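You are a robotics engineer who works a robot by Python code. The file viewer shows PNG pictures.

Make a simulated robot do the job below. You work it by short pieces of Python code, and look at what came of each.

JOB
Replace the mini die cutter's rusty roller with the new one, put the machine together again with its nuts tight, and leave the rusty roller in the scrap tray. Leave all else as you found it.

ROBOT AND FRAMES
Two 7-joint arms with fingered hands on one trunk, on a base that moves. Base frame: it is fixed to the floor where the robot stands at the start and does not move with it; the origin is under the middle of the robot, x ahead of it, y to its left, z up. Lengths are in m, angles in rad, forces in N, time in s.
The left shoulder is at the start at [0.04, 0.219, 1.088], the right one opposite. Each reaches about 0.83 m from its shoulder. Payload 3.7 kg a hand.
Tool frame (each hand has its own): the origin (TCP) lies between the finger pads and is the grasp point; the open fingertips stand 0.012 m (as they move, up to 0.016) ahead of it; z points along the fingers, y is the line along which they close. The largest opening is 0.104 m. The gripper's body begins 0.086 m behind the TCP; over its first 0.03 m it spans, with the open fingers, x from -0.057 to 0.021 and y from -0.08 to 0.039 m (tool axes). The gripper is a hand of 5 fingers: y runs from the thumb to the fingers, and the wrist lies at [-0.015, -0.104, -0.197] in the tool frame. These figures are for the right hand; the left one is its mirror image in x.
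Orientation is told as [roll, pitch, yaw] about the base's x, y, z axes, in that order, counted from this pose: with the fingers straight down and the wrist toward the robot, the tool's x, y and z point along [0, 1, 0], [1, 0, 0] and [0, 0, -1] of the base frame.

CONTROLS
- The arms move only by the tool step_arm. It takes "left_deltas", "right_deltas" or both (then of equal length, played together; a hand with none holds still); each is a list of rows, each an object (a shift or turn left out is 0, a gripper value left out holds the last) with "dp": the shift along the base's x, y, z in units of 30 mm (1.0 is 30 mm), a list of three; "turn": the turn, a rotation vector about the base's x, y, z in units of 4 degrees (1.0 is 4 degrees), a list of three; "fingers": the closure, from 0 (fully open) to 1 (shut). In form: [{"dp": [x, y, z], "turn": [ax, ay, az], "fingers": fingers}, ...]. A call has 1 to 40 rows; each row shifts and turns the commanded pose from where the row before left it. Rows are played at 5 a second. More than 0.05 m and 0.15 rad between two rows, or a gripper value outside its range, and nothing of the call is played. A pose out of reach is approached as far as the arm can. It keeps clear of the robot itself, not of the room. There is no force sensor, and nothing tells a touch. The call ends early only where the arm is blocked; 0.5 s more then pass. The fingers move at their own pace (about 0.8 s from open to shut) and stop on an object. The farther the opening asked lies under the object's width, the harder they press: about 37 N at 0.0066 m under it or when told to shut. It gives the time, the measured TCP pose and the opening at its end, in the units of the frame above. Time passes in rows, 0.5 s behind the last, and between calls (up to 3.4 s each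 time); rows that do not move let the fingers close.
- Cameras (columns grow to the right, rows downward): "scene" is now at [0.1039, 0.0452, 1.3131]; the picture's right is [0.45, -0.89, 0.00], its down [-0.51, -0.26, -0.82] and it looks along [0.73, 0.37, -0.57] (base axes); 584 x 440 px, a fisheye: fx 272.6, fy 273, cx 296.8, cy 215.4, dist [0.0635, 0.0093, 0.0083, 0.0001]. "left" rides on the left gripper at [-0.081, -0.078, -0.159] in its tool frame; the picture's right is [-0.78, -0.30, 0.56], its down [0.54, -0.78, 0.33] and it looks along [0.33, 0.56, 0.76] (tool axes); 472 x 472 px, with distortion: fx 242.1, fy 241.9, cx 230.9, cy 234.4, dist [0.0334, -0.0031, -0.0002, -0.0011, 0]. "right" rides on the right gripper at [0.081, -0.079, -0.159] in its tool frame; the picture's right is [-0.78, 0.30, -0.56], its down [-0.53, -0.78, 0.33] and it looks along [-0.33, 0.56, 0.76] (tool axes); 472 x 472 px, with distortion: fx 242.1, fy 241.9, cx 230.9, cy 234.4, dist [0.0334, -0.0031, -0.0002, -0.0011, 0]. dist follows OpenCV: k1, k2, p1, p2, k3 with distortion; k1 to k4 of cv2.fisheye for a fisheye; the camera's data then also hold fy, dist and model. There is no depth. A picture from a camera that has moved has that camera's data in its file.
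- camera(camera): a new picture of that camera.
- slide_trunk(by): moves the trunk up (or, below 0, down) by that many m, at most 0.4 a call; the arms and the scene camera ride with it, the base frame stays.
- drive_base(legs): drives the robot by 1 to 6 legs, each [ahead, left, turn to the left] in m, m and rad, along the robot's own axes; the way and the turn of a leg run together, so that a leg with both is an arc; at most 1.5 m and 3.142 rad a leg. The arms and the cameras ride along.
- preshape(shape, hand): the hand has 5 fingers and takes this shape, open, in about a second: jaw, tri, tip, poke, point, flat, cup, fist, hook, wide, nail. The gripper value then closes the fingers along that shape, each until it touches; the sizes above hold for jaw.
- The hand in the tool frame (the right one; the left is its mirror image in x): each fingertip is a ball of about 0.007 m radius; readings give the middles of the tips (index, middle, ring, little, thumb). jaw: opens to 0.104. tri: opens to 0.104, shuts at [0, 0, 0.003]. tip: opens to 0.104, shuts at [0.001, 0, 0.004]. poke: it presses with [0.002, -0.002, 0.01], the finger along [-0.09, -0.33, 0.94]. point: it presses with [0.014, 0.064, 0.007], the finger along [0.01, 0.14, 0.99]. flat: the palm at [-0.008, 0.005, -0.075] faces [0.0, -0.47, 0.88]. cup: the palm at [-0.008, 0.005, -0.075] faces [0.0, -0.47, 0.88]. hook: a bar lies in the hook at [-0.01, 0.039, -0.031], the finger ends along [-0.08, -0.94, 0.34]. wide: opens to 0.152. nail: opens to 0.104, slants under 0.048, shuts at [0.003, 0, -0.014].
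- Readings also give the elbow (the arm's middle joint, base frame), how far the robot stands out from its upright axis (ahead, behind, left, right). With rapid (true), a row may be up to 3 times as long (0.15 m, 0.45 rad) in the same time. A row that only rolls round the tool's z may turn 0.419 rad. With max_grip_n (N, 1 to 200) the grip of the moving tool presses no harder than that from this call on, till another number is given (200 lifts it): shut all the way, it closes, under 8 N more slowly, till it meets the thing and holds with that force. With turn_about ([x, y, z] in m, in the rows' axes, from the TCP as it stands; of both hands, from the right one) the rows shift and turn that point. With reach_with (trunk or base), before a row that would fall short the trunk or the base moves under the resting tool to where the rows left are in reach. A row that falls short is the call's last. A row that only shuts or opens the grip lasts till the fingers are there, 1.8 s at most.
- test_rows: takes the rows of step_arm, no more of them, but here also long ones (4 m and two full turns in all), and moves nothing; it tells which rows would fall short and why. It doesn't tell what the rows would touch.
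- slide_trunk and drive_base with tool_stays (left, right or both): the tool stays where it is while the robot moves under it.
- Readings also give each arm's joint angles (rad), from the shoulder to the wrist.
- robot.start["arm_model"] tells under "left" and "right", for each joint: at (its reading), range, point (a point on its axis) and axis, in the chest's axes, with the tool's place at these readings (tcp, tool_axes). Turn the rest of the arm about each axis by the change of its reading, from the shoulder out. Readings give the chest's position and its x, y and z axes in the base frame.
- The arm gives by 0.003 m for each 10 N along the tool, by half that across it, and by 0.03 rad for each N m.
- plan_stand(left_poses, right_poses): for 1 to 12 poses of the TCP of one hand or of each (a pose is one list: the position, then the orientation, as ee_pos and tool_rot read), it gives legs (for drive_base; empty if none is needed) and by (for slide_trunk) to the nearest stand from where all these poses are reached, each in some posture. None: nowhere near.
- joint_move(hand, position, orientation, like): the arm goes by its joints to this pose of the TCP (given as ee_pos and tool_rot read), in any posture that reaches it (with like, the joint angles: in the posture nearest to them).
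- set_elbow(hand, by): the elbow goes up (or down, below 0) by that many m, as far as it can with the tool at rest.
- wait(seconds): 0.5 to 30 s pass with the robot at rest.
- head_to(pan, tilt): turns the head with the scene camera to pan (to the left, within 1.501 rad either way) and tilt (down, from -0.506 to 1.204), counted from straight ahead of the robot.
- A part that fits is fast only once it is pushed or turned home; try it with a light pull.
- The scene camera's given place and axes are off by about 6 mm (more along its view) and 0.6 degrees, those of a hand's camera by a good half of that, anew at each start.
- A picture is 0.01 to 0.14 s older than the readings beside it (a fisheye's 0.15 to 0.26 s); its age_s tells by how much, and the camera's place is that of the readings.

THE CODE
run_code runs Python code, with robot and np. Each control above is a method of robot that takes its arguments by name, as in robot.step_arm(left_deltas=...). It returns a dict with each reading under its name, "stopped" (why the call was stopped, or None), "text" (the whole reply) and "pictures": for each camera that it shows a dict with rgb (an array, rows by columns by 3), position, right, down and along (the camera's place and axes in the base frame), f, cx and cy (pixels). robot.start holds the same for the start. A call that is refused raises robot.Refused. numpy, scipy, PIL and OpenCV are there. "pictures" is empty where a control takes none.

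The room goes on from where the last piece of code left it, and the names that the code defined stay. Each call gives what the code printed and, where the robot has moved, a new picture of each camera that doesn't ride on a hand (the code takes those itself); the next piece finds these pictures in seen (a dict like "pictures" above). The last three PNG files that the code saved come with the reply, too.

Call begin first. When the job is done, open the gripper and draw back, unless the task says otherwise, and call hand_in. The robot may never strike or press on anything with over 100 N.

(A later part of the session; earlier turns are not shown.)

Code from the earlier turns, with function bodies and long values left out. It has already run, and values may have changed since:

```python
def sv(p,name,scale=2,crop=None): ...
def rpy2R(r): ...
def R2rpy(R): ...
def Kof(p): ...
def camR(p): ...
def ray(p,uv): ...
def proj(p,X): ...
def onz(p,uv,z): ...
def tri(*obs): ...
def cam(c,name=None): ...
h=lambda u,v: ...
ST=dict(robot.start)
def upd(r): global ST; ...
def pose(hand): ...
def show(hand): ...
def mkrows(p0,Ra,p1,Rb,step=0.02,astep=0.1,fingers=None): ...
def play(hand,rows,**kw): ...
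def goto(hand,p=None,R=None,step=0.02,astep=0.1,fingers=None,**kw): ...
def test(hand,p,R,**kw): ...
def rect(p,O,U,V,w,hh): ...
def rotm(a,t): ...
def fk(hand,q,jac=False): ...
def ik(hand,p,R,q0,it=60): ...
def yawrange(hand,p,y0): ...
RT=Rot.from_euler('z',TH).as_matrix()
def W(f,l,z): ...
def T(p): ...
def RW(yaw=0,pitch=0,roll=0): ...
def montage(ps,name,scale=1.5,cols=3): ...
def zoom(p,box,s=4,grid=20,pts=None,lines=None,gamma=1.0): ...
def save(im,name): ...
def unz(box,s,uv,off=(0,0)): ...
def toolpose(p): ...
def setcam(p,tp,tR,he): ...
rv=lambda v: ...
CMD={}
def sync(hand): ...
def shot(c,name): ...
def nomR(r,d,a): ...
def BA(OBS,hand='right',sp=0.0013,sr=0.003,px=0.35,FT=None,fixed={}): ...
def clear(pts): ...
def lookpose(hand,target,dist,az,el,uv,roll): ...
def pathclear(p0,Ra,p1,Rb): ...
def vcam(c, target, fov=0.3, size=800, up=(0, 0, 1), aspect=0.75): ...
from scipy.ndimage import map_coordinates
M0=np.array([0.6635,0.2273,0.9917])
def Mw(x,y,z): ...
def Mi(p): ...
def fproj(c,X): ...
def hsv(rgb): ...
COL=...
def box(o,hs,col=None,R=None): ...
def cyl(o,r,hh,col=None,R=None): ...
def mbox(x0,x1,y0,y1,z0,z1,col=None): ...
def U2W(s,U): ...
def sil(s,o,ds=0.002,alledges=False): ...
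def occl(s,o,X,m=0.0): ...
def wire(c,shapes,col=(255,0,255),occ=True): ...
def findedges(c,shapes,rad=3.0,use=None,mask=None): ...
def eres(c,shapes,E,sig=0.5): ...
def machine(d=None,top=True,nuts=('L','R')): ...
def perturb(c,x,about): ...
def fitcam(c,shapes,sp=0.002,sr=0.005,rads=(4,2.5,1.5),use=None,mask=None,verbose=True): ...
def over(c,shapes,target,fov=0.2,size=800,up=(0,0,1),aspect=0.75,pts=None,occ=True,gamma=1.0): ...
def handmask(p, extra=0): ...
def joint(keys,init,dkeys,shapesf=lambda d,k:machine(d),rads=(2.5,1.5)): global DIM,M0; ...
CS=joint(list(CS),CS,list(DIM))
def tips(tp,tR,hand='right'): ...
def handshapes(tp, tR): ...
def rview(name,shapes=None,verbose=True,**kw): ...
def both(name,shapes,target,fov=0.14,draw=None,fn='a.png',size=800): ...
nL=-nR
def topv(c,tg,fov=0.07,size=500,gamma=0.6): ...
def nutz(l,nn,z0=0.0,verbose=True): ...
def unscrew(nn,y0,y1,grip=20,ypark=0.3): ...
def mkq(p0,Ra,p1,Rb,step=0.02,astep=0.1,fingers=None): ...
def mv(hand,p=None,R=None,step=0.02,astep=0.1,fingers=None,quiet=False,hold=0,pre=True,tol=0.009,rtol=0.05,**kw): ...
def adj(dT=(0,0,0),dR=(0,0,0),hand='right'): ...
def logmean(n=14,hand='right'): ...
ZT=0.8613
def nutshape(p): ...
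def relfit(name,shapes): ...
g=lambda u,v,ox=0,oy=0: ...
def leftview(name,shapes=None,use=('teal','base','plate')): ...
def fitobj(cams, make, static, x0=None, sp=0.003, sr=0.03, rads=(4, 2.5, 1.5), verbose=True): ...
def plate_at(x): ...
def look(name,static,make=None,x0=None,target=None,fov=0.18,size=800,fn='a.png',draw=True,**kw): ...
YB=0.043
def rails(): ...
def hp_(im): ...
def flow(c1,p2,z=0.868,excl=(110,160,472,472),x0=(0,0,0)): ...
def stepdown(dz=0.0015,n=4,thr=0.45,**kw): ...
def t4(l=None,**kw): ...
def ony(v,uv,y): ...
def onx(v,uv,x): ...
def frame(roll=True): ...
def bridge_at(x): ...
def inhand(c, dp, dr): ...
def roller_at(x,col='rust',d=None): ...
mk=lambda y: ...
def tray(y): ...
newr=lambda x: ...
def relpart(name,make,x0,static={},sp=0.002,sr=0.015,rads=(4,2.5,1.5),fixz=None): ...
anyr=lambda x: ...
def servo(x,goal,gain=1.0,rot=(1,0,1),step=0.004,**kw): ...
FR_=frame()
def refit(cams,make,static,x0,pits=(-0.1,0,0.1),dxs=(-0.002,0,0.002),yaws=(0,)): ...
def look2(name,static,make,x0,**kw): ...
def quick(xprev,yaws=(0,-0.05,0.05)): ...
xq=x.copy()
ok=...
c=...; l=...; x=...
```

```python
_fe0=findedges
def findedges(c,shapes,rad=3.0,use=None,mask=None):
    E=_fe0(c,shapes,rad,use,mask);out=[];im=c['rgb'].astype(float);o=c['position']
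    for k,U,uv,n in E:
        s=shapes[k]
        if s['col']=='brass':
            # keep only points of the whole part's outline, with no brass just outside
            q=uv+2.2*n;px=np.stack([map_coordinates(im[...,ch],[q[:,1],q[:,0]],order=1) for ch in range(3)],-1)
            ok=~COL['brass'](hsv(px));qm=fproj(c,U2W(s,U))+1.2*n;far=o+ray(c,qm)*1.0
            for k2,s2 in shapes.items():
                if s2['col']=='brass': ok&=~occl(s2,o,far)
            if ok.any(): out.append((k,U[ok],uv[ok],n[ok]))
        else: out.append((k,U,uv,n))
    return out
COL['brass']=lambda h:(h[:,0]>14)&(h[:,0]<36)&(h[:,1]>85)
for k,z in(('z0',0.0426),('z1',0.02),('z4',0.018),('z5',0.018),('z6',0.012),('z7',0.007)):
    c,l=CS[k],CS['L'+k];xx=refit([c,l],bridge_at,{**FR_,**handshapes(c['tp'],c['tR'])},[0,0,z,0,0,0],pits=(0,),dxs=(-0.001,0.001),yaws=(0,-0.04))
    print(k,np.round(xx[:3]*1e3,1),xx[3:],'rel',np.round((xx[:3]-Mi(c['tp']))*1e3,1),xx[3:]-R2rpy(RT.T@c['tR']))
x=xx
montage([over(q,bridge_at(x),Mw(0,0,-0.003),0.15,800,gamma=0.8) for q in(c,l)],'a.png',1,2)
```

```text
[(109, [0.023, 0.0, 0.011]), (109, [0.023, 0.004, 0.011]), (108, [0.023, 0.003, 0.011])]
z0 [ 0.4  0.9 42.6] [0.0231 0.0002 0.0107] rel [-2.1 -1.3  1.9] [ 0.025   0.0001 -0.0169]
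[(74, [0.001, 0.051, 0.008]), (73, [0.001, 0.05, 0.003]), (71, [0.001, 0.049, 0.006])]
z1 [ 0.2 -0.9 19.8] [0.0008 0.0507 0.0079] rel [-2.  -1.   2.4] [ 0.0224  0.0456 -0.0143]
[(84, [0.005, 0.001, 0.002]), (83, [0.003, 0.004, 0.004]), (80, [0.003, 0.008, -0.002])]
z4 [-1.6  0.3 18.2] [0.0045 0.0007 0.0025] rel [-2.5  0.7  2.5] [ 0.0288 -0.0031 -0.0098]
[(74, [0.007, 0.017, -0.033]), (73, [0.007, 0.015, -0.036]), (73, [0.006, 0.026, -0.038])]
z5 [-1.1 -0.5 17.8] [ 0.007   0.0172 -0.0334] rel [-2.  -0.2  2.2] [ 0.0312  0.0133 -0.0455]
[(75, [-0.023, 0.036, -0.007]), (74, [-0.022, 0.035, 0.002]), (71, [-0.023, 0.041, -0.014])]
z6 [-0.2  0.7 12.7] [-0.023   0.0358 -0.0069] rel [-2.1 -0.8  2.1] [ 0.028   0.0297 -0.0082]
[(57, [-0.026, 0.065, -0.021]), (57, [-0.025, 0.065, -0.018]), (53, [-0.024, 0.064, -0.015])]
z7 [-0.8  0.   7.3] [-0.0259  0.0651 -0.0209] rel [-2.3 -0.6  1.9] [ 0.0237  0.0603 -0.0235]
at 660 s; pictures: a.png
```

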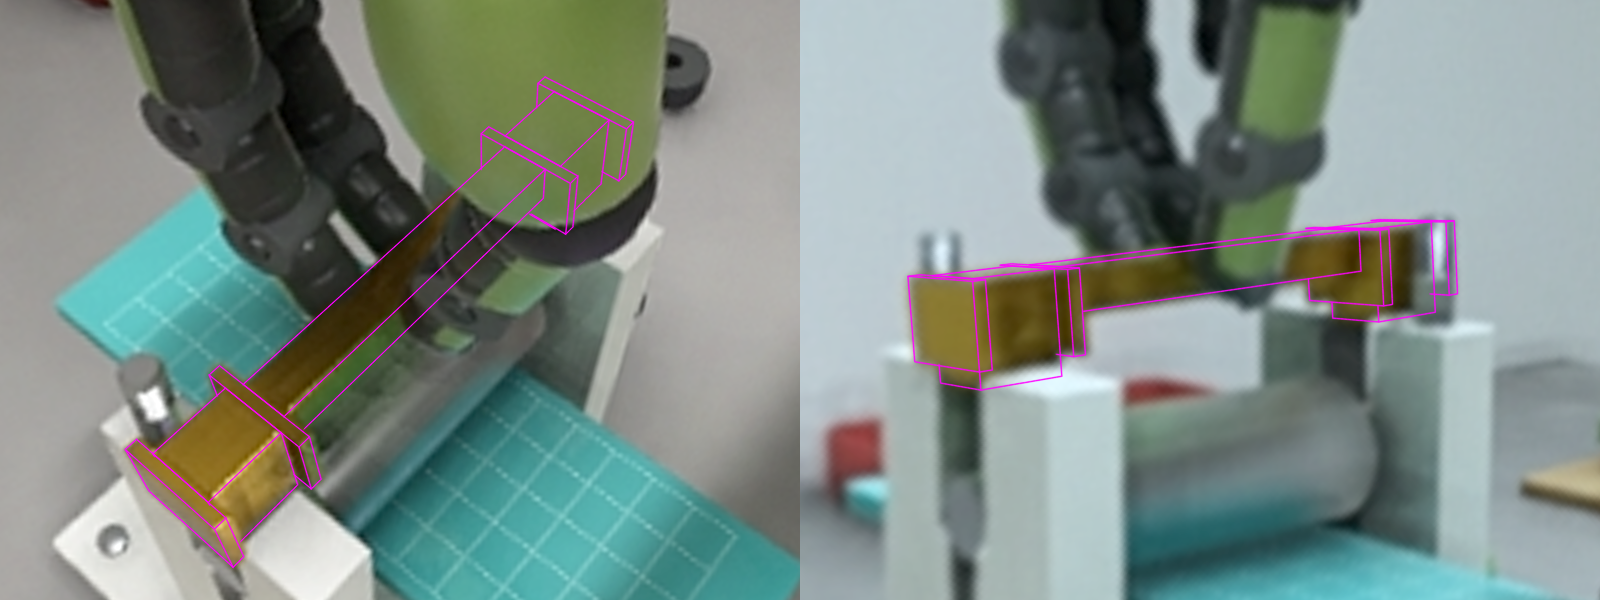

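```python
servo(x,[0,0,0.0055,0,0,0],gain=1.0,rot=(1,0.4,0.6),step=0.002)
def look3(name,z):
    c,l,x=look2(name,FR_,bridge_at,[0,0,z,0,0,0],pits=(0,),dxs=(-0.001,0.001),yaws=(0,-0.03,0.03));return c,l,x
c,l,x=look3('z8',0.0058)
if abs(x[1])<0.0008 and abs(x[3])<0.02:
    servo(x,[0,0,0.0025,0,0,0],gain=0.5,rot=(0.5,0,0),step=0.0015)
    c,l,x=look3('z9',0.003)
montage([over(q,bridge_at(x),Mw(0,0,-0.005),0.15,800,gamma=0.8) for q in(c,l)],'a.png',1,2)
```

```text
right M [0.9 0.4 4.8] err mm [-1.3 -0.9  0.9] rot err [-0.002 -0.001  0.002] w 0.0044
[(64, [-0.008, 0.014, -0.016]), (62, [-0.007, 0.018, -0.012]), (61, [-0.008, 0.011, -0.009])]
part [-0.3  0.6  5.3] [-0.0076  0.0143 -0.0165] part - tcp [-2.4 -0.8  1.6] hand rpy [-0.0279 -0.0237  0.0114] [[0.0083, 0.0079], [-0.0093, 0.0078], [-0.0011, -0.0106]]
right M [1.  1.  1.1] err mm [-1.4  0.1 -0.1] rot err [-0.001  0.     0.001] w 0.0043
[(57, [0.006, 0.035, -0.006]), (57, [0.001, 0.022, -0.002]), (56, [0.005, 0.034, -0.013])]
part [1.  0.5 2.3] [ 0.0059  0.0351 -0.0059] part - tcp [-2.  -0.9  1.3] hand rpy [-0.0249 -0.0235  0.0102] [[0.0083, 0.0079], [-0.0093, 0.0078], [-0.0007, -0.0105]]
at 661 s; pictures: scene, a.png
```

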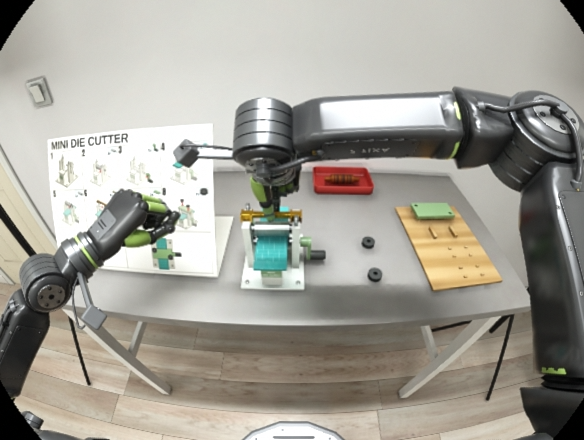

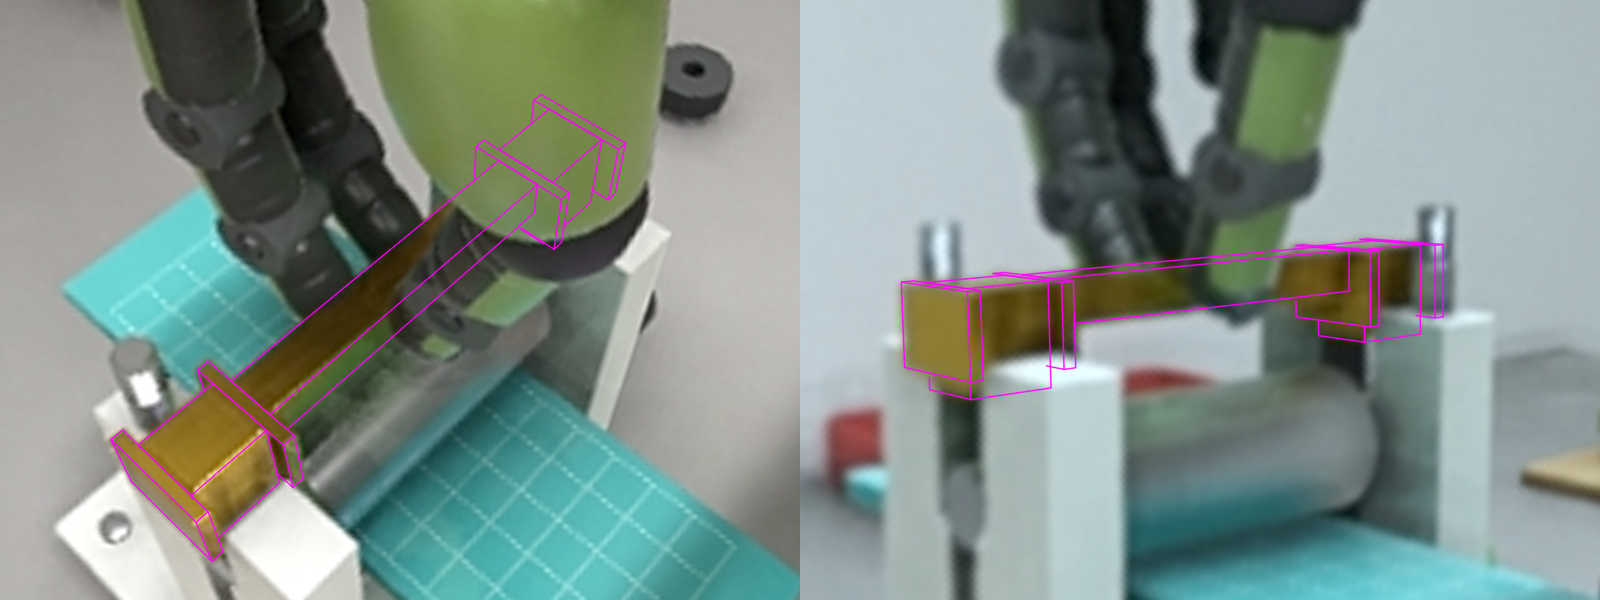

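```python
servo(x,[0,0,-0.003,0,0,0],gain=0.5,rot=(0.5,0,0),step=0.002)
c,l,x=look3('z10',-0.003)
if abs(x[2]+0.003)<0.0015:
    servo(x,[0,0,-0.009,0,0,0],gain=0.5,rot=(0,0,0),step=0.002)
    c,l,x=look3('z11',-0.009)
montage([over(q,None,Mw(0,0,-0.012),0.15,800,gamma=0.8) for q in(c,l)],'a.png',1,2)
```

```text
right M [ 1.3  0.4 -4.8] err mm [-0.8 -0.3 -0.6] rot err [0.003 0.001 0.001] w 0.0042
[(64, [0.027, 0.046, 0.009]), (63, [0.018, 0.045, -0.007]), (63, [0.025, 0.049, 0.003])]
part [ 1.5 -0.3 -4.2] [0.0268 0.046  0.0092] part - tcp [-1.7 -1.   0.5] hand rpy [-0.0233 -0.0228  0.0099] [[0.0083, 0.0079], [-0.0093, 0.0078], [-0.0007, -0.0105]]
right M [ 2.4  2.  -9.6] err mm [ 1.2  1.1 -0.6] rot err [-0.001 -0.002  0.001] w 0.0041
[(49, [0.024, 0.042, 0.009]), (48, [0.037, 0.075, 0.001]), (47, [0.037, 0.071, 0.006])]
part [ 0.8  0.3 -9.1] [0.0239 0.0421 0.0091] part - tcp [-1.4 -1.1  0.3] hand rpy [-0.0266 -0.0246  0.0108] [[0.0083, 0.0079], [-0.0093, 0.0078], [-0.0007, -0.0105]]
at 663 s; pictures: scene, a.png
```

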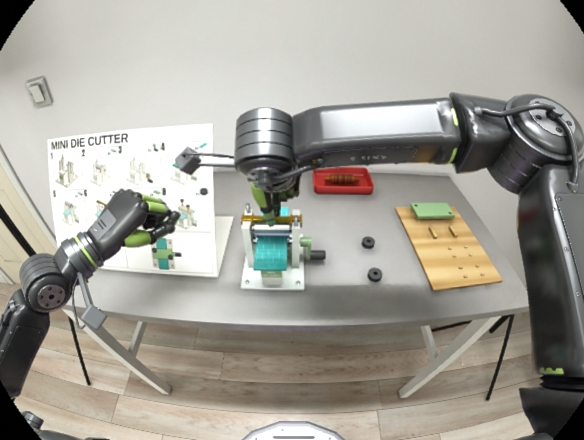

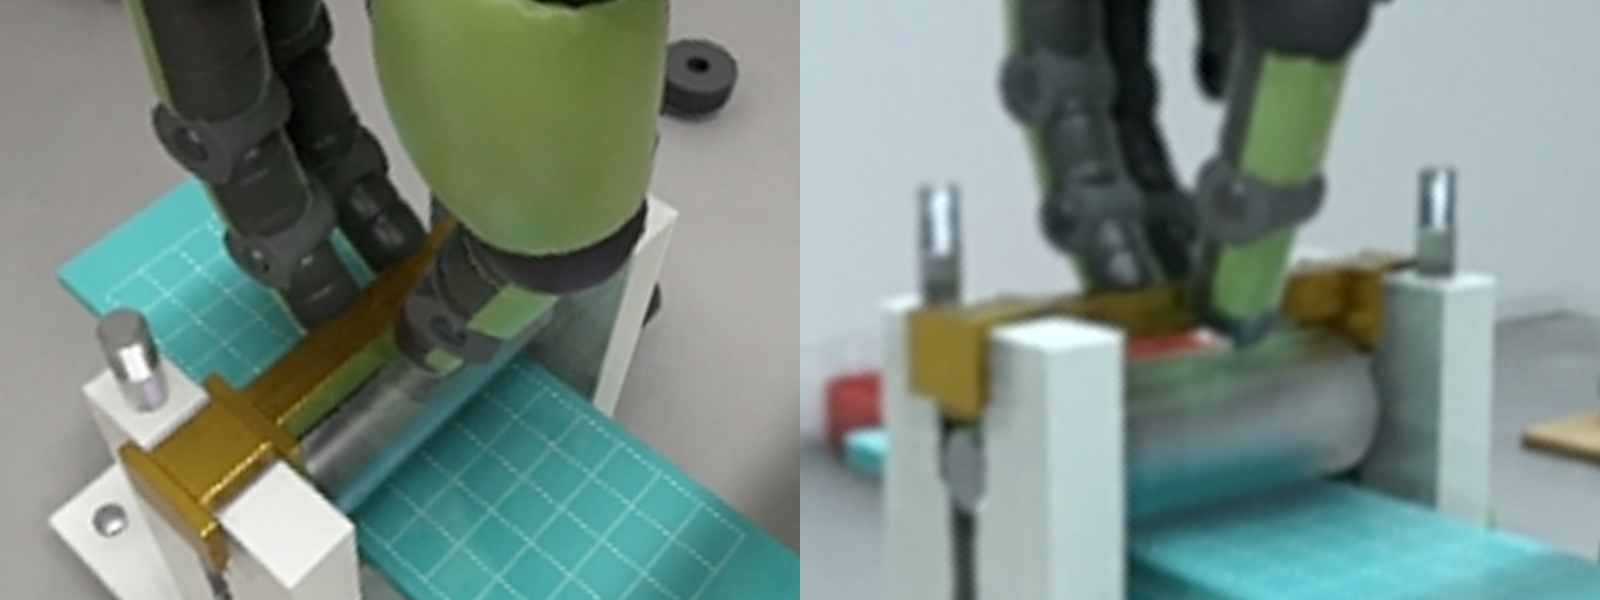

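```python
mv('right',CMD['right'][0]+W(-0.0003,0,-0.0039),step=0.0015)
mv('right',fingers=0.68,hold=2)
mv('right',Mw(0.001,0.0,0.01),RW(0),step=0.005)
mv('right',Mw(0,0,0.04),RW(0),step=0.012)
mv('right',Mw(0,-0.06,0.03),RW(0),step=0.02)
c,l,x=look3('z12',-0.011)
xo=refit([CS['g0'],CS['Lg']],bridge_at,FR_,[0,0,-0.011,0,0,0],pits=(0,),dxs=(-0.001,0.001),yaws=(0,));print('before',xo)
montage([over(q,None,Mw(0,0,-0.02),0.15,700,gamma=0.8) for q in(c,l,CS['g0'],CS['Lg'])],'a.png',1,2)
```

```text
right M [  0.3   1.  -11.2] err mm [-0.6  0.   1.7] rot err [ 0.002 -0.004 -0.   ] w 0.005
right M [  0.7   1.8 -12.8] err mm [-0.3  0.9  0.1] rot err [ 0.004 -0.003  0.002] w 0.0343
right M [-0.7  0.4 10. ] err mm [-1.8  0.4  0.1] rot err [ 0.001 -0.002  0.   ] w 0.0343
right M [-0.8 -0.4 40.6] err mm [-0.9 -0.3  0.7] rot err [ 0.001 -0.002  0.   ] w 0.0343
right M [ -0.1 -61.   30.3] err mm [-0.  -1.   0.3] rot err [ 0.    -0.005  0.002] w 0.0343
[(129, [0.001, 0.014, 0.003]), (129, [-0.0, 0.013, 0.002]), (127, [0.0, 0.011, 0.002])]
part [ -0.4   0.  -10.9] [0.0012 0.0138 0.0027] part - tcp [ -0.3  62.5 -40.5] hand rpy [-0.0009 -0.005   0.0009] [[0.009, 0.0241], [-0.0094, 0.0234], [0.0002, -0.0243]]
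[(107, [0.014, 0.018, 0.003]), (107, [0.012, 0.016, 0.002])]
before [ 0.0001  0.0002 -0.0114  0.0141  0.0183  0.0031]
at 669 s; pictures: scene, a.png
```

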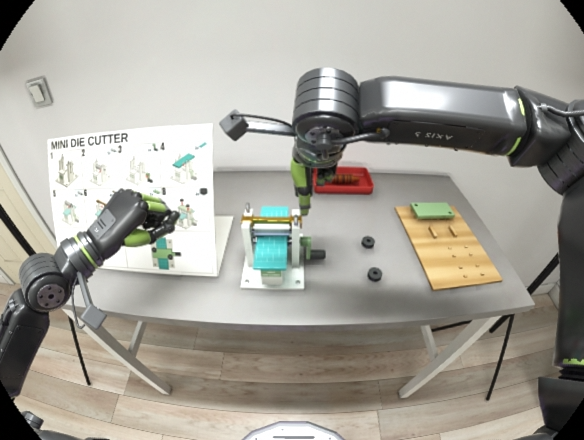

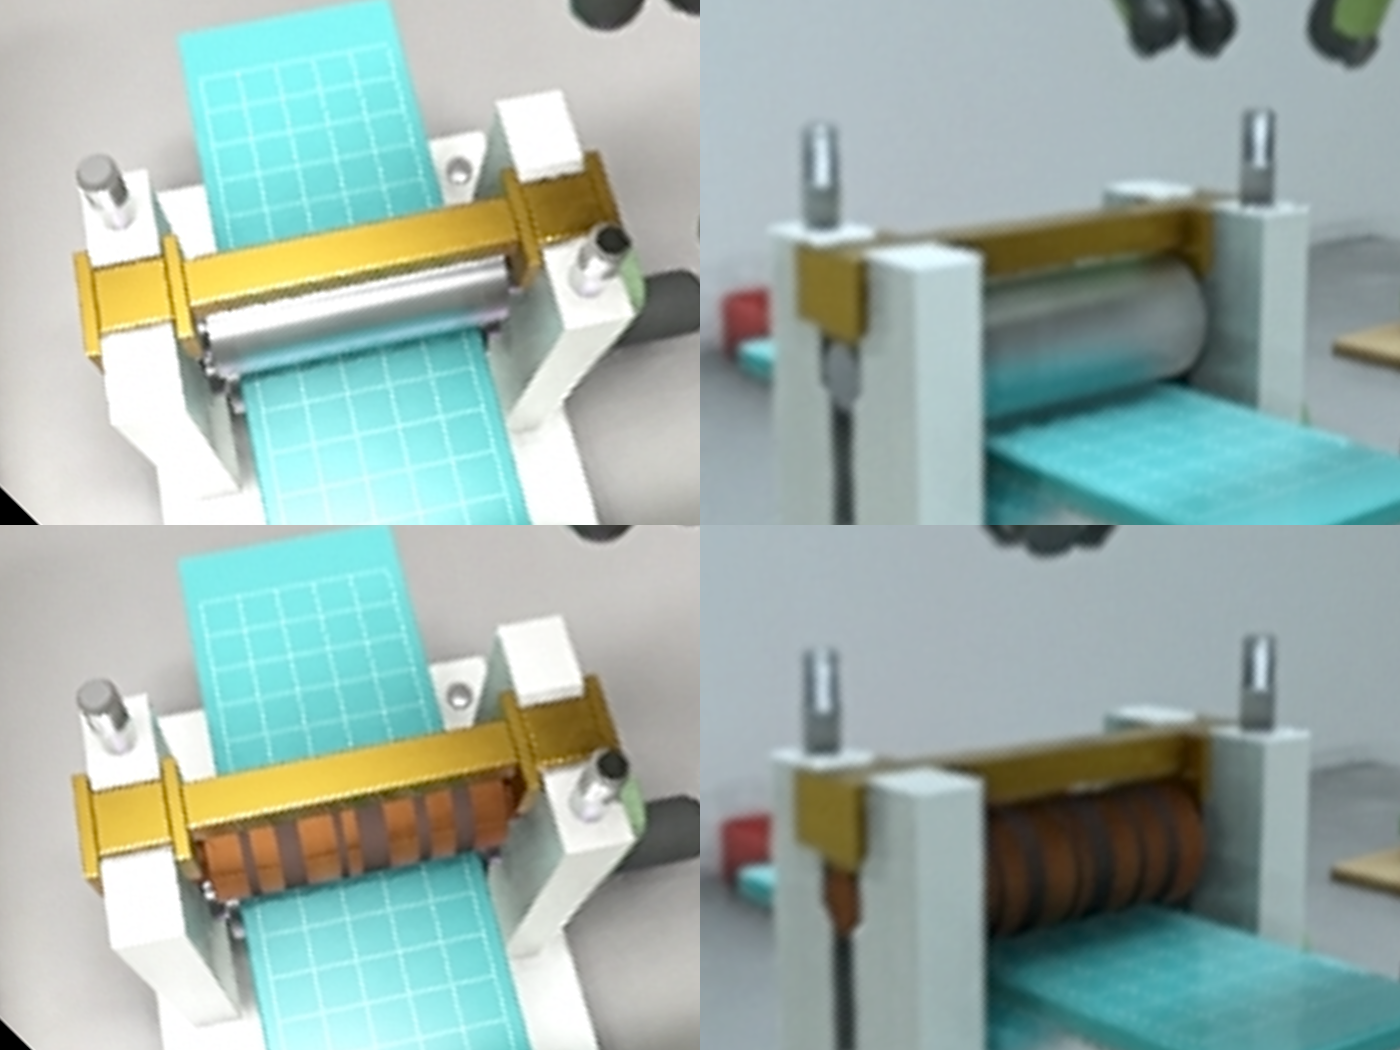

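```python
mv('right',Mw(0,-0.1,0.05),RW(0))
pp=W(0.8132,-0.183,0.8900)
xp=np.r_[Mi(pp),0,0,YB]
mv('right',pp+[0,0,0.06],RW(YB),step=0.025,fingers=0.27)
c,x=relpart('a0',plate_at,xp,fixz=0.001)
mv('right',pp+[0,0,0.015],RW(x[5]),step=0.012)
c,x=relpart('a1',plate_at,np.r_[x[:2],xp[2:5],x[5]],fixz=0.001)
d=x[:3]-Mi(c['tp'])
mv('right',CMD['right'][0]+W(d[0]+0.0005,d[1],d[2]-0.001),RW(x[5]),step=0.005)
c,x=relpart('a2',plate_at,np.r_[x[:2],xp[2:5],x[5]],fixz=0.001)
montage([over(CS['p8'],None,CS['p8']['tp'],0.17,700),over(c,plate_at(x),c['tp'],0.17,700,pts=tips(c['tp'],c['tR']))],'a.png',1,2)
```

```text
right M [  -0.1 -100.8   49.6] err mm [-0.1 -0.7 -0.5] rot err [ 0.    -0.005  0.002] w 0.0343
right M [ 149.  -411.3  -42.3] err mm [ 0.5 -1.7 -0.6] rot err [ 0.002 -0.003  0.001] w 0.0748
obj mm [ 148.5 -411.3 -103.6] rot [0.0002 0.0008 0.0444] n [136] rms 0.44 sd [0.3 0.2 0.6 3.8 4.  4.4]
  part - tcp mm [ -0.5  -0.  -61.4] hand rpy [ 0.002 -0.003  0.044]
right M [ 148.1 -410.   -87.4] err mm [-0.5 -0.5 -0.7] rot err [ 0.002 -0.003 -0.001] w 0.0748
obj mm [ 147.1 -411.7 -102. ] rot [0.0001 0.0001 0.0451] n [79] rms 0.14 sd [0.6 0.2 1.  3.9 4.  4.7]
  part - tcp mm [ -0.9  -1.6 -14.6] hand rpy [ 0.002 -0.003  0.044]
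right M [ 148.  -412.6 -102.3] err mm [-0.3 -1.2 -0. ] rot err [ 0.002 -0.003 -0.001] w 0.0748
obj mm [ 147.5 -411.9 -101.7] rot [0.0001 0.     0.0452] n [75] rms 0.15 sd [0.7 0.2 0.9 3.9 4.  4.9]
  part - tcp mm [-0.4  0.6  0.6] hand rpy [ 0.002 -0.003  0.044]
at 676 s; pictures: scene, a.png
```

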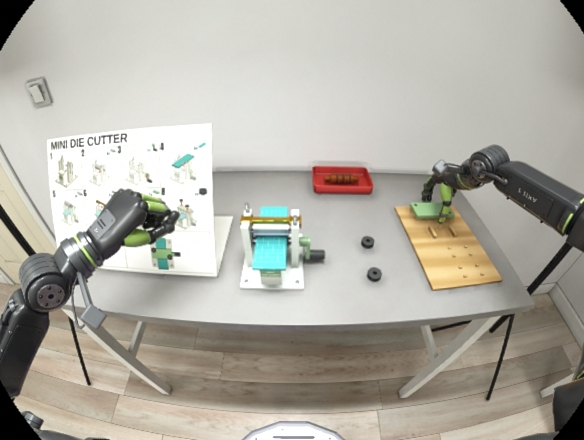

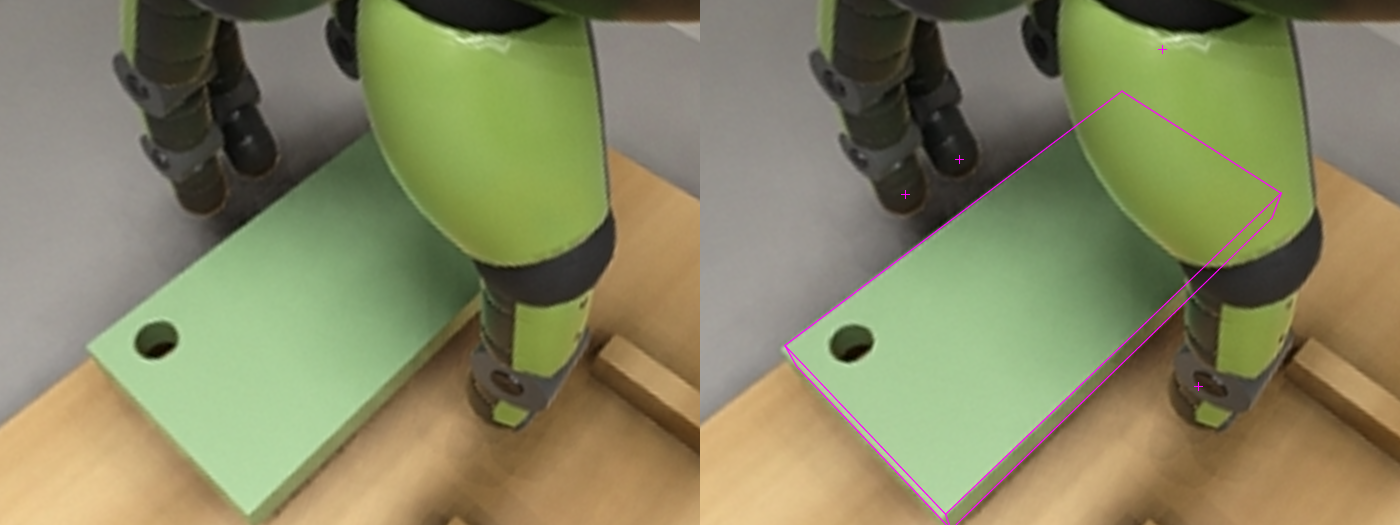

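```python
mv('right',CMD['right'][0]+W(0,0.001,-0.0006),step=0.005)
mv('right',fingers=1.0,hold=3,max_grip_n=20);print(ST['right_fingertips'])
mv('right',CMD['right'][0]+[0,0,0.008],step=0.003)
mv('right',CMD['right'][0]+[0,0,0.05],step=0.015)
c,x=relpart('a3',plate_at,np.r_[Mi(pose('right')[0])+[-0.0005,-0.0005,0.001],0,0,YB],sp=0.001)
mv('right',W(0.75,-0.02,1.04),RW(0),step=0.02)
mv('right',Mw(0,0,0.04),RW(0),step=0.015)
FB={**FR_,**{k:dict(v,col=None) for k,v in bridge_at(np.array([0,0,-0.011,0,0,0])).items()}}
def holepos(c,x):
    R=RT@rv(x[3:]);o=Mw(*x[:3]);g_=np.linspace(-0.0085,0.0085,69);a,b=np.meshgrid(g_+0.0172,g_+0.0456)
    Xw=o+np.c_[a.ravel(),b.ravel(),0*a.ravel()]@R.T;uv=fproj(c,Xw);I=map_coordinates(c['rgb'][...,1].astype(float),[uv[:,1],uv[:,0]],order=1).reshape(a.shape)
    best=None;th=np.linspace(0,2*np.pi,40,endpoint=False)
    for dx in np.arange(-10,10.1,0.5):
        for dy in np.arange(-10,10.1,0.5):
            f=lambda r:map_coordinates(I,[34+dy+r*np.sin(th),34+dx+r*np.cos(th)],order=1)
            s_=np.sqrt(np.abs(f(22)-f(16))).sum()
            if best is None or s_>best[0]:best=(s_,dx,dy)
    hw=o+R@np.array([0.0172+best[1]*0.00025,0.0456+best[2]*0.00025,0]);return np.round((Mi(hw)[:2]-nL)*1e3,1),np.array(best[1:])*0.25
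c,l,x=look('a4',FB,plate_at,np.r_[Mi(pose('right')[0])+[-0.0005,-0.0005,0.001],0,0,0],target=Mw(0,0,0.025));print('hole-stud',holepos(c,x))
print('ref p6',holepos(CS['p6'],np.array([-0.0002,-0.0008,0.0284,0.0024,0.006,0.004])))
```

```text
right M [ 148.4 -410.4 -103.6] err mm [ 0.3 -0.  -0.7] rot err [ 0.002 -0.003 -0.001] w 0.0748
right M [ 148.3 -410.4 -103.7] err mm [ 0.2 -0.  -0.8] rot err [ 0.002 -0.003 -0.001] w 0.045
[[0.0091, 0.0315, 0.0038], [-0.0094, 0.0308, 0.0037], [-0.0255, -0.0059, -0.064], [-0.0375, -0.0056, -0.0697], [0.0004, -0.0319, 0.0032]]
right M [ 145.7 -411.4  -94.8] err mm [-2.4 -1.  -0. ] rot err [ 0.002 -0.003 -0.001] w 0.0447
right M [ 147.1 -410.6  -45.5] err mm [-1.  -0.2 -0.8] rot err [ 0.002 -0.003 -0.001] w 0.0447
obj mm [ 146.4 -410.2  -44.7] rot [-0.0057  0.      0.0456] n [56] rms 0.17 sd [ 0.6  0.2  0.8 10.9 14.5  6.8]
  part - tcp mm [-0.7  0.4  0.8] hand rpy [ 0.002 -0.003  0.044]
right M [  84.2 -246.8   46.5] err mm [-1.2 -0.2 -1.8] rot err [-0.001  0.004  0.003] w 0.0447
right M [-0.2  0.4 40.3] err mm [-0.3  0.5  0.4] rot err [-0.001  0.004  0.003] w 0.0443
fit dT mm [ 0.5  1.2 -0.3] dR [0.0001 0.0005 0.0002] n [('teal', 88), ('base', 114)] rms 0.22 sd [0.19 0.24 0.53]
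  tcp M mm [ 0.3  1.6 40. ] rpy [-0.0009  0.0045  0.0032] vis-cmd [0.2 1.7 0.1]
obj mm [-0.6  1.8 41.2] rot [ 0.0028  0.0121 -0.0007] n [75, 141] rms 0.25 sd [0.2 0.1 0.2 3.  6.2 4.8]
  part - tcp mm [-0.9  0.2  1.2]
hole-stud (array([-0.8,  3. ]), array([-0.25 ,  1.125]))
ref p6 (array([-0.5,  0.4]), array([-0.125,  1.125]))
at 689 s; pictures: scene, a.png
```

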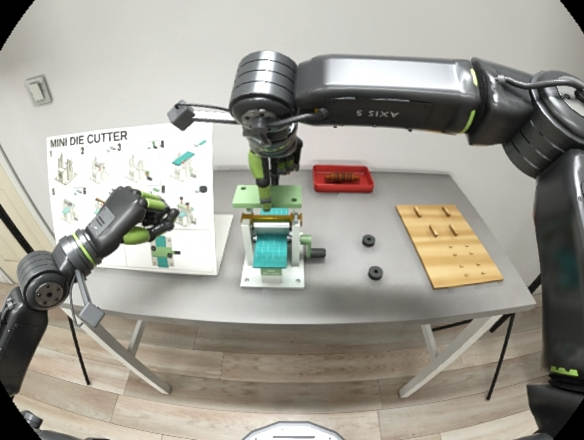

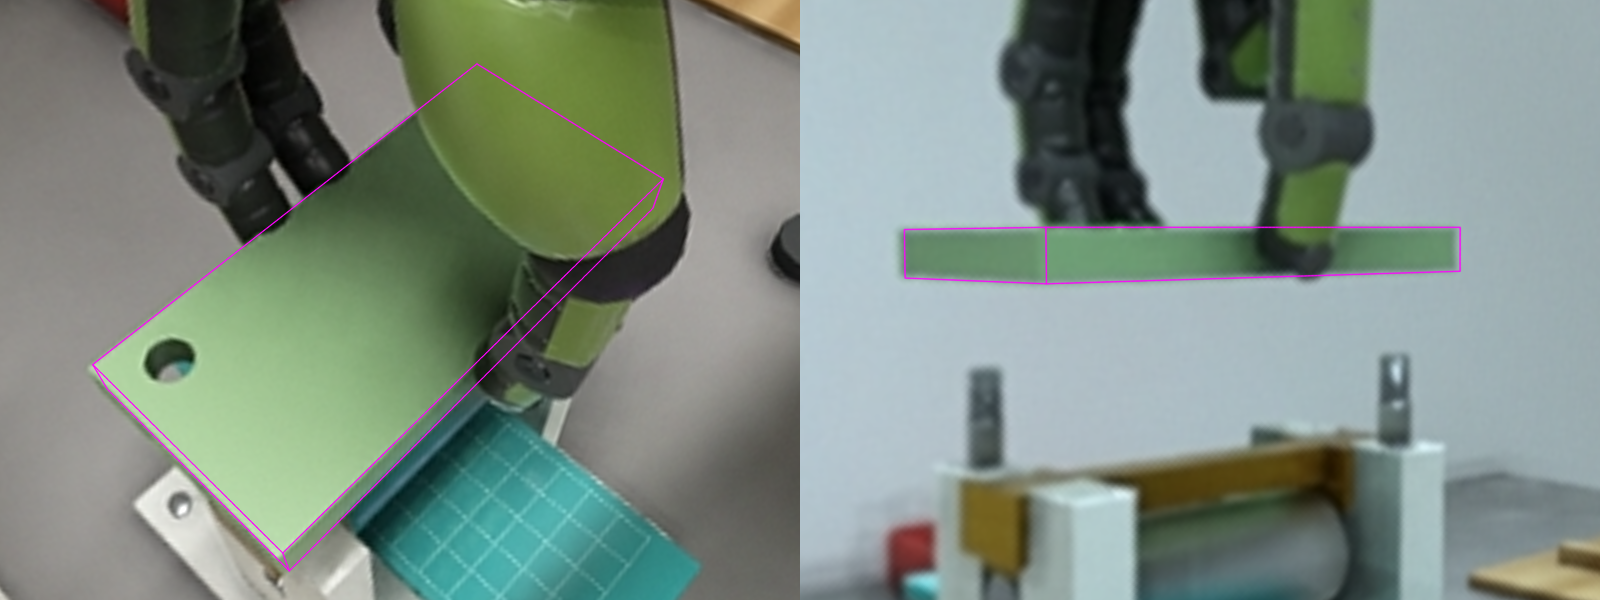

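```python
G=lambda z:[0.0002,-0.001,z,0,0,0]
for i in range(5):
    servo(x,G(0.0238),gain=1.0 if i==0 else 0.7,rot=(0.5,0,0.7),step=0.004)
    c,l,x=look('a5',FB,plate_at,G(0.0238),fn=None,rads=(3,2,1.5));hp2=holepos(c,x)[0];print('hole-stud',hp2)
    if np.abs(hp2).max()<=0.7 and abs(x[5])<0.012:break
else: raise RuntimeError('no line-up')
servo(x,G(0.017),gain=0.3,rot=(0,0,0),step=0.0017)
c,l,x=look('a6',FB,plate_at,G(0.018),target=Mw(0,0,0.01),rads=(3,2,1.5),size=700);print('hole-stud',holepos(c,x))
```

```text
right M [-0.3 -2.5 22.3] err mm [-1.3  0.6 -0.2] rot err [0.    0.003 0.002] w 0.0444
fit dT mm [ 1.1 -0.  -0.2] dR [-0.0005  0.0005  0.0003] n [('teal', 106), ('base', 113)] rms 0.2 sd [0.17 0.2  0.35]
  tcp M mm [ 0.8 -2.5 22.1] rpy [-0.0015  0.0045  0.0033] vis-cmd [-0.2  0.6 -0.5]
obj mm [-0.3 -2.8 23.5] rot [0.0074 0.0065 0.016 ] n [81, 110] rms 0.35 sd [0.2 0.1 0.2 4.  5.8 4.9]
  part - tcp mm [-1.1 -0.3  1.4]
hole-stud [-1.3 -1. ]
right M [-0.3 -1.9 23.9] err mm [-1.6  0.   1.1] rot err [0.001 0.005 0.003] w 0.0444
fit dT mm [ 1.1  0.  -1.6] dR [-0.0002  0.0006  0.0008] n [('teal', 106), ('base', 114)] rms 0.21 sd [0.18 0.2  0.36]
  tcp M mm [ 0.8 -1.8 22.3] rpy [-0.0032  0.0056 -0.0032] vis-cmd [-0.4  0.  -0.5]
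obj mm [-0.2 -2.2 23.4] rot [0.0071 0.0069 0.0112] n [80, 108] rms 0.35 sd [0.2 0.1 0.2 4.  5.9 5. ]
  part - tcp mm [-1.  -0.4  1.1]
hole-stud [-0.8 -0.6]
right M [ 0.3 -0.7 23. ] err mm [-1.2  0.4 -0.1] rot err [ 0.003 -0.004 -0.001] w 0.0445
fit dT mm [1.5 0.7 0.2] dR [0.0001 0.0004 0.0008] n [('teal', 107), ('base', 116)] rms 0.22 sd [0.18 0.2  0.35]
  tcp M mm [ 1.8  0.1 23.2] rpy [-0.0039 -0.0036 -0.0132] vis-cmd [0.3 1.1 0.1]
obj mm [ 1.1 -0.4 24.2] rot [ 0.0124  0.0093 -0.0054] n [77, 105] rms 0.36 sd [0.2 0.1 0.2 3.9 6.7 5.1]
  part - tcp mm [-0.7 -0.5  1. ]
hole-stud [1.1 0.8]
right M [-0.6 -0.7 23.3] err mm [-1.4  0.8  0.5] rot err [-0.001 -0.004 -0.002] w 0.0445
fit dT mm [ 1.6  0.4 -0.4] dR [0.0005 0.0004 0.0002] n [('teal', 109), ('base', 113)] rms 0.23 sd [0.18 0.21 0.36]
  tcp M mm [ 0.9 -0.3 22.9] rpy [-0.0115 -0.0036 -0.0118] vis-cmd [0.2 1.2 0.1]
obj mm [ 0.4 -0.7 23.6] rot [ 0.0157  0.0079 -0.0057] n [77, 105] rms 0.35 sd [0.2 0.2 0.2 3.9 6.8 4.7]
  part - tcp mm [-0.5 -0.5  0.7]
hole-stud [0.4 0.4]
right M [-0.6 -1.  16.6] err mm [-1.4  0.5  0.4] rot err [-0.001 -0.002 -0.004] w 0.0445
fit dT mm [ 1.7 -0.1 -0.8] dR [-0.0006  0.0004  0.0002] n [('teal', 109), ('base', 116)] rms 0.19 sd [0.17 0.19 0.33]
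  tcp M mm [ 1.1 -1.1 15.8] rpy [-0.0126 -0.0016 -0.0138] vis-cmd [ 0.4  0.4 -0.4]
obj mm [ 0.  -1.4 17.3] rot [-0.0046  0.0044 -0.0172] n [79, 101] rms 0.31 sd [0.2 0.1 0.2 3.7 5.4 5.1]
  part - tcp mm [-1.1 -0.3  1.4]
hole-stud (array([ 0.7, -0.4]), array([-0.125,  1.25 ]))
at 693 s; pictures: scene, a.png
```

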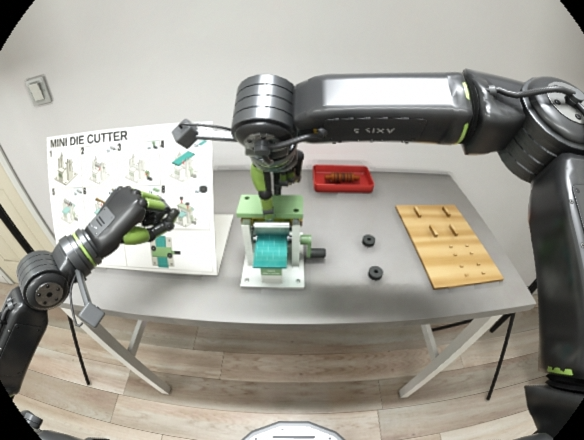

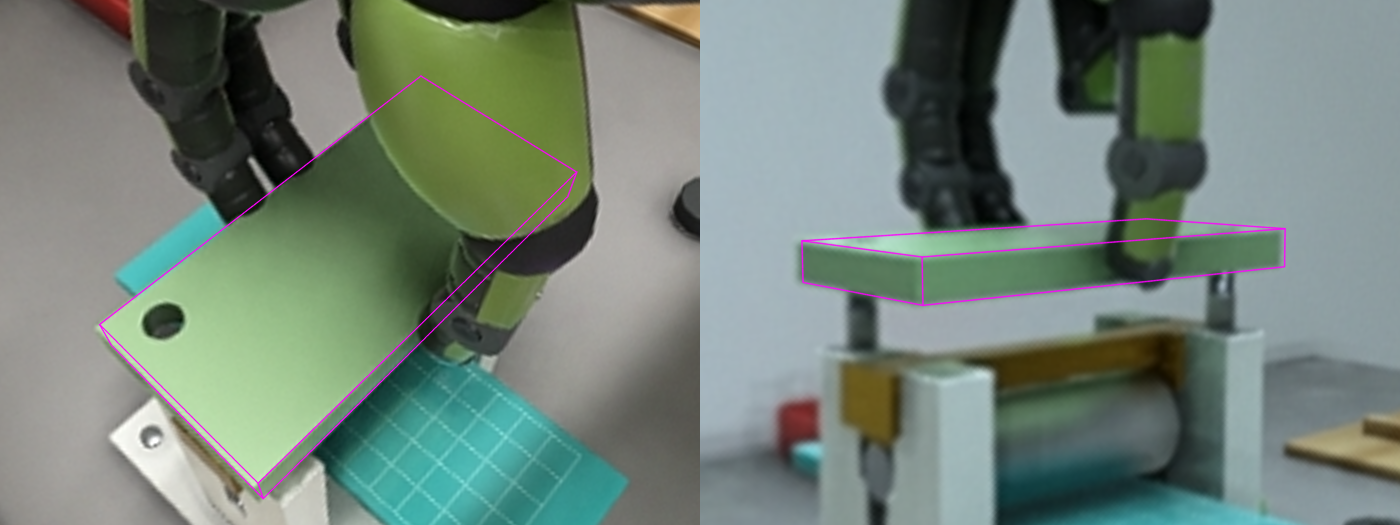

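```python
mv('right',CMD['right'][0]+W(0.0001,0.0003,-0.007),RW(-0.002,0,-0.004),step=0.002)
c,l,x=look('a7',FB,plate_at,G(0.0103),fn=None,rads=(3,2,1.5))
servo(x,G(0.0025),gain=0.6,rot=(0,0,0.5),step=0.002)
c,l,x=look('a8',FB,plate_at,G(0.0025),fn=None,rads=(3,2,1.5))
servo(x,G(-0.0015),gain=0.6,rot=(0,0,0.5),step=0.0015)
c,l,x=look('a9',FB,plate_at,G(0),fn=None,rads=(3,2,1.5))
mv('right',CMD['right'][0]+[0,0,0.0009])
mv('right',fingers=0.27,hold=2)
mv('right',Mw(0,0,0.02),RW(0),step=0.006)
mv('right',Mw(0,0,0.05),RW(0),step=0.015)
c,l,x=look('a10',FB,plate_at,G(0),fn=None,rads=(3,2,1.5))
montage([over(q,None,Mw(0,0,-0.005),0.16,700,gamma=0.9) for q in(c,l,CS['p0'],CS['Lp2'])],'a.png',1,2)
```

```text
right M [-0.2 -1.   8.6] err mm [-1.   0.2 -0.7] rot err [-0.001 -0.002 -0.004] w 0.0445
fit dT mm [1.  0.2 0.3] dR [-0.0002  0.001   0.0008] n [('teal', 109), ('base', 115)] rms 0.2 sd [0.15 0.18 0.33]
  tcp M mm [ 0.8 -0.8  8.9] rpy [-0.0052 -0.001  -0.0052] vis-cmd [-0.   0.4 -0.4]
obj mm [-0.3 -1.1 10.4] rot [ 0.0025  0.0059 -0.0088] n [81, 98] rms 0.29 sd [0.2 0.1 0.2 3.6 5.5 5.1]
  part - tcp mm [-1.1 -0.3  1.5]
right M [-0.9 -0.4  2.7] err mm [-2.   0.8  1.2] rot err [-0.001 -0.002 -0.007] w 0.045
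fit dT mm [ 2.6 -0.6 -1.5] dR [-0.0005  0.001   0.0009] n [('teal', 114), ('base', 114)] rms 0.22 sd [0.16 0.17 0.32]
  tcp M mm [ 1.7 -1.   1.2] rpy [-0.0055 -0.001  -0.0051] vis-cmd [ 0.6  0.3 -0.3]
obj mm [ 0.7 -1.5  2.5] rot [ 0.0075  0.0025 -0.005 ] n [78, 95] rms 0.39 sd [0.2 0.1 0.2 4.4 6.5 5.4]
  part - tcp mm [-1.  -0.5  1.3]
right M [-1.2 -1.4 -1.3] err mm [-2.1 -0.5  1.1] rot err [-0.004 -0.002  0.004] w 0.045
fit dT mm [ 2.2  0.9 -0.4] dR [ 0.0002  0.0007 -0.0001] n [('teal', 114), ('base', 111)] rms 0.21 sd [0.14 0.17 0.31]
  tcp M mm [ 1.  -0.4 -1.7] rpy [-0.0077 -0.0013  0.0059] vis-cmd [0.2 0.5 0.6]
obj mm [ 0.  -0.8  0.2] rot [-0.0016  0.0057  0.0003] n [67, 91] rms 0.31 sd [0.2 0.1 0.2 3.9 6.3 5.5]
  part - tcp mm [-1.  -0.4  1.9]
right M [-0.5 -0.5 -1. ] err mm [-1.4  0.4  0.5] rot err [-0.004 -0.     0.002] w 0.045
right M [-0.3 -0.4 -1.2] err mm [-1.2  0.5  0.3] rot err [-0.004 -0.     0.004] w 0.0776
right M [-0.3  0.4 20.4] err mm [-0.4  0.5  0.3] rot err [0.    0.001 0.006] w 0.0776
right M [-2.5 -0.9 49.7] err mm [-2.6 -0.8 -0.4] rot err [0.    0.001 0.006] w 0.0776
fit dT mm [ 1.7  0.4 -0. ] dR [ 0.0004 -0.     -0.0008] n [('teal', 138), ('base', 108)] rms 0.17 sd [0.21 0.22 0.36]
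  tcp M mm [-0.8 -0.5 49.7] rpy [0.0004 0.001  0.0052] vis-cmd [-0.9 -0.4 -0.4]
obj mm [-0.1 -0.5  0. ] rot [0.0009 0.0038 0.0052] n [113, 104] rms 0.29 sd [0.2 0.2 0.2 4.3 6.9 4.4]
  part - tcp mm [  0.7   0.1 -49.7]
at 700 s; pictures: scene, a.png
```

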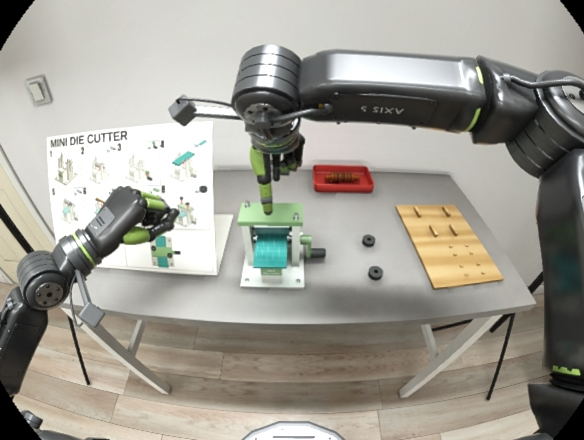

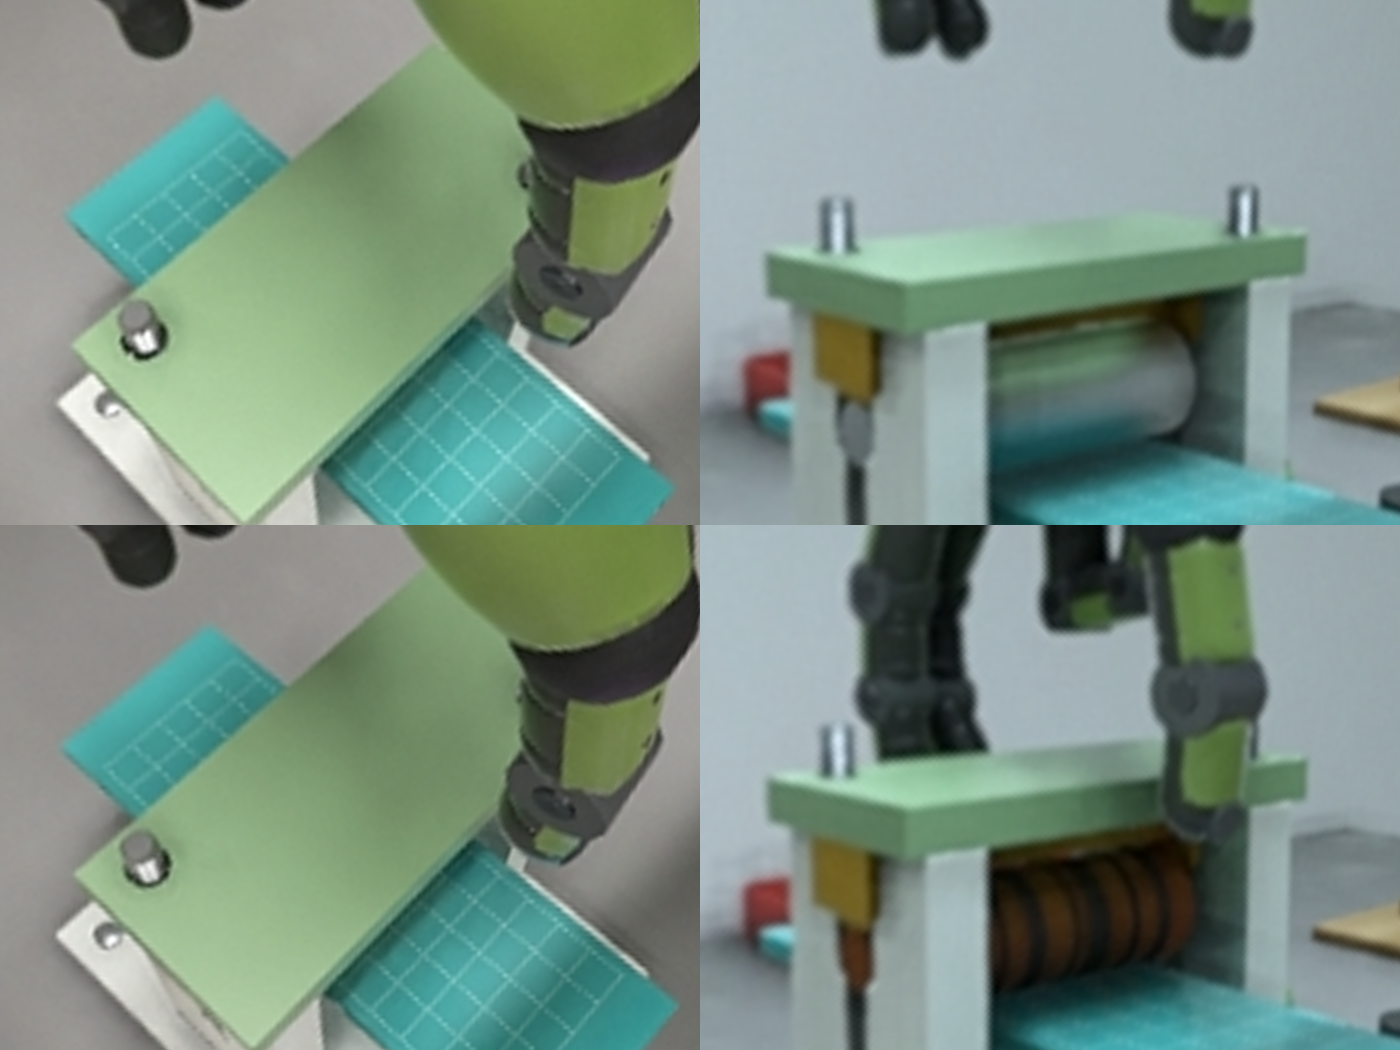

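```python
def nut_at(x,collar=True):
    R=RT@rv(x[3:]);o=Mw(*x[:3])  # origin: middle of the collar's underside
    S={'knob':cyl(o+R@np.array([0,0,0.01045]),0.0149,0.00535,'black',R)}
    if collar:S['collar']=cyl(o+R@np.array([0,0,0.00255]),0.0083,0.00255,'black',R)
    return S
COL['black']=lambda h:(h[:,2]<125)
def picknut(f,l,tag,yaw=0.6):
    xn_=np.r_[np.array([f,l,ZT])-M0,0,0,0];mk=lambda x:nut_at(x,False)
    mv('right',W(f,l,0.91),RW(yaw),step=0.02,fingers=0.5)
    c,x=relpart(tag+'0',mk,xn_,fixz=0.0003,sp=0.003)
    d=x[:3]-Mi(c['tp'])
    mv('right',CMD['right'][0]+W(d[0],d[1],d[2]+0.022),step=0.008)
    c,x=relpart(tag+'1',mk,np.r_[x[:2],xn_[2:]],fixz=0.0003,sp=0.003)
    d=x[:3]-Mi(c['tp'])
    mv('right',CMD['right'][0]+W(d[0]*0.8,d[1]*0.8,d[2]+0.0142),step=0.004)
    c,x=relpart(tag+'2',mk,np.r_[x[:2],xn_[2:]],fixz=0.0003,sp=0.003)
    return c,x
mv('right',W(0.70,0.04,1.04),RW(0.6),step=0.025)
c,x=picknut(0.709,0.018,'nl')
save(over(c,nut_at(x),c['tp'],0.1,700,pts=tips(c['tp'],c['tR']),gamma=0.8),'a.png')
```

```text
right M [  35.9 -187.5   49.1] err mm [ 0.5 -0.9  0.8] rot err [ 0.002 -0.    -0.001] w 0.0777
right M [  43.7 -208.8  -81.5] err mm [-0.6 -0.3  0.4] rot err [ 0.003  0.001 -0.002] w 0.0519
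obj mm [  45.8 -211.2 -130.4] rot [ 0.     -0.0001  0.    ] n [75] rms 0.26 sd [ 0.2  0.2  0.3  4.   4.  15. ]
  part - tcp mm [  2.1  -2.4 -48.9] hand rpy [ 0.003 -0.001  0.598]
right M [  44.5 -211.5 -108.9] err mm [-2.  -0.4 -0. ] rot err [ 0.003  0.001 -0.002] w 0.0519
obj mm [  44.1 -211.3 -130.5] rot [-0.0003 -0.0003  0.    ] n [69] rms 0.3 sd [ 0.3  0.2  0.3  4.   4.  15. ]
  part - tcp mm [ -0.3   0.2 -21.6] hand rpy [ 0.003 -0.001  0.598]
right M [  45.3 -210.3 -117.5] err mm [-0.9  0.8 -1.1] rot err [ 0.003  0.001 -0.002] w 0.0519
obj mm [  44.9 -210.1 -130.5] rot [-0.0002 -0.0001 -0.    ] n [61] rms 0.23 sd [ 0.3  0.2  0.3  4.   4.  15. ]
  part - tcp mm [ -0.4   0.2 -13. ] hand rpy [ 0.003 -0.001  0.598]
at 706 s; pictures: scene, a.png
```

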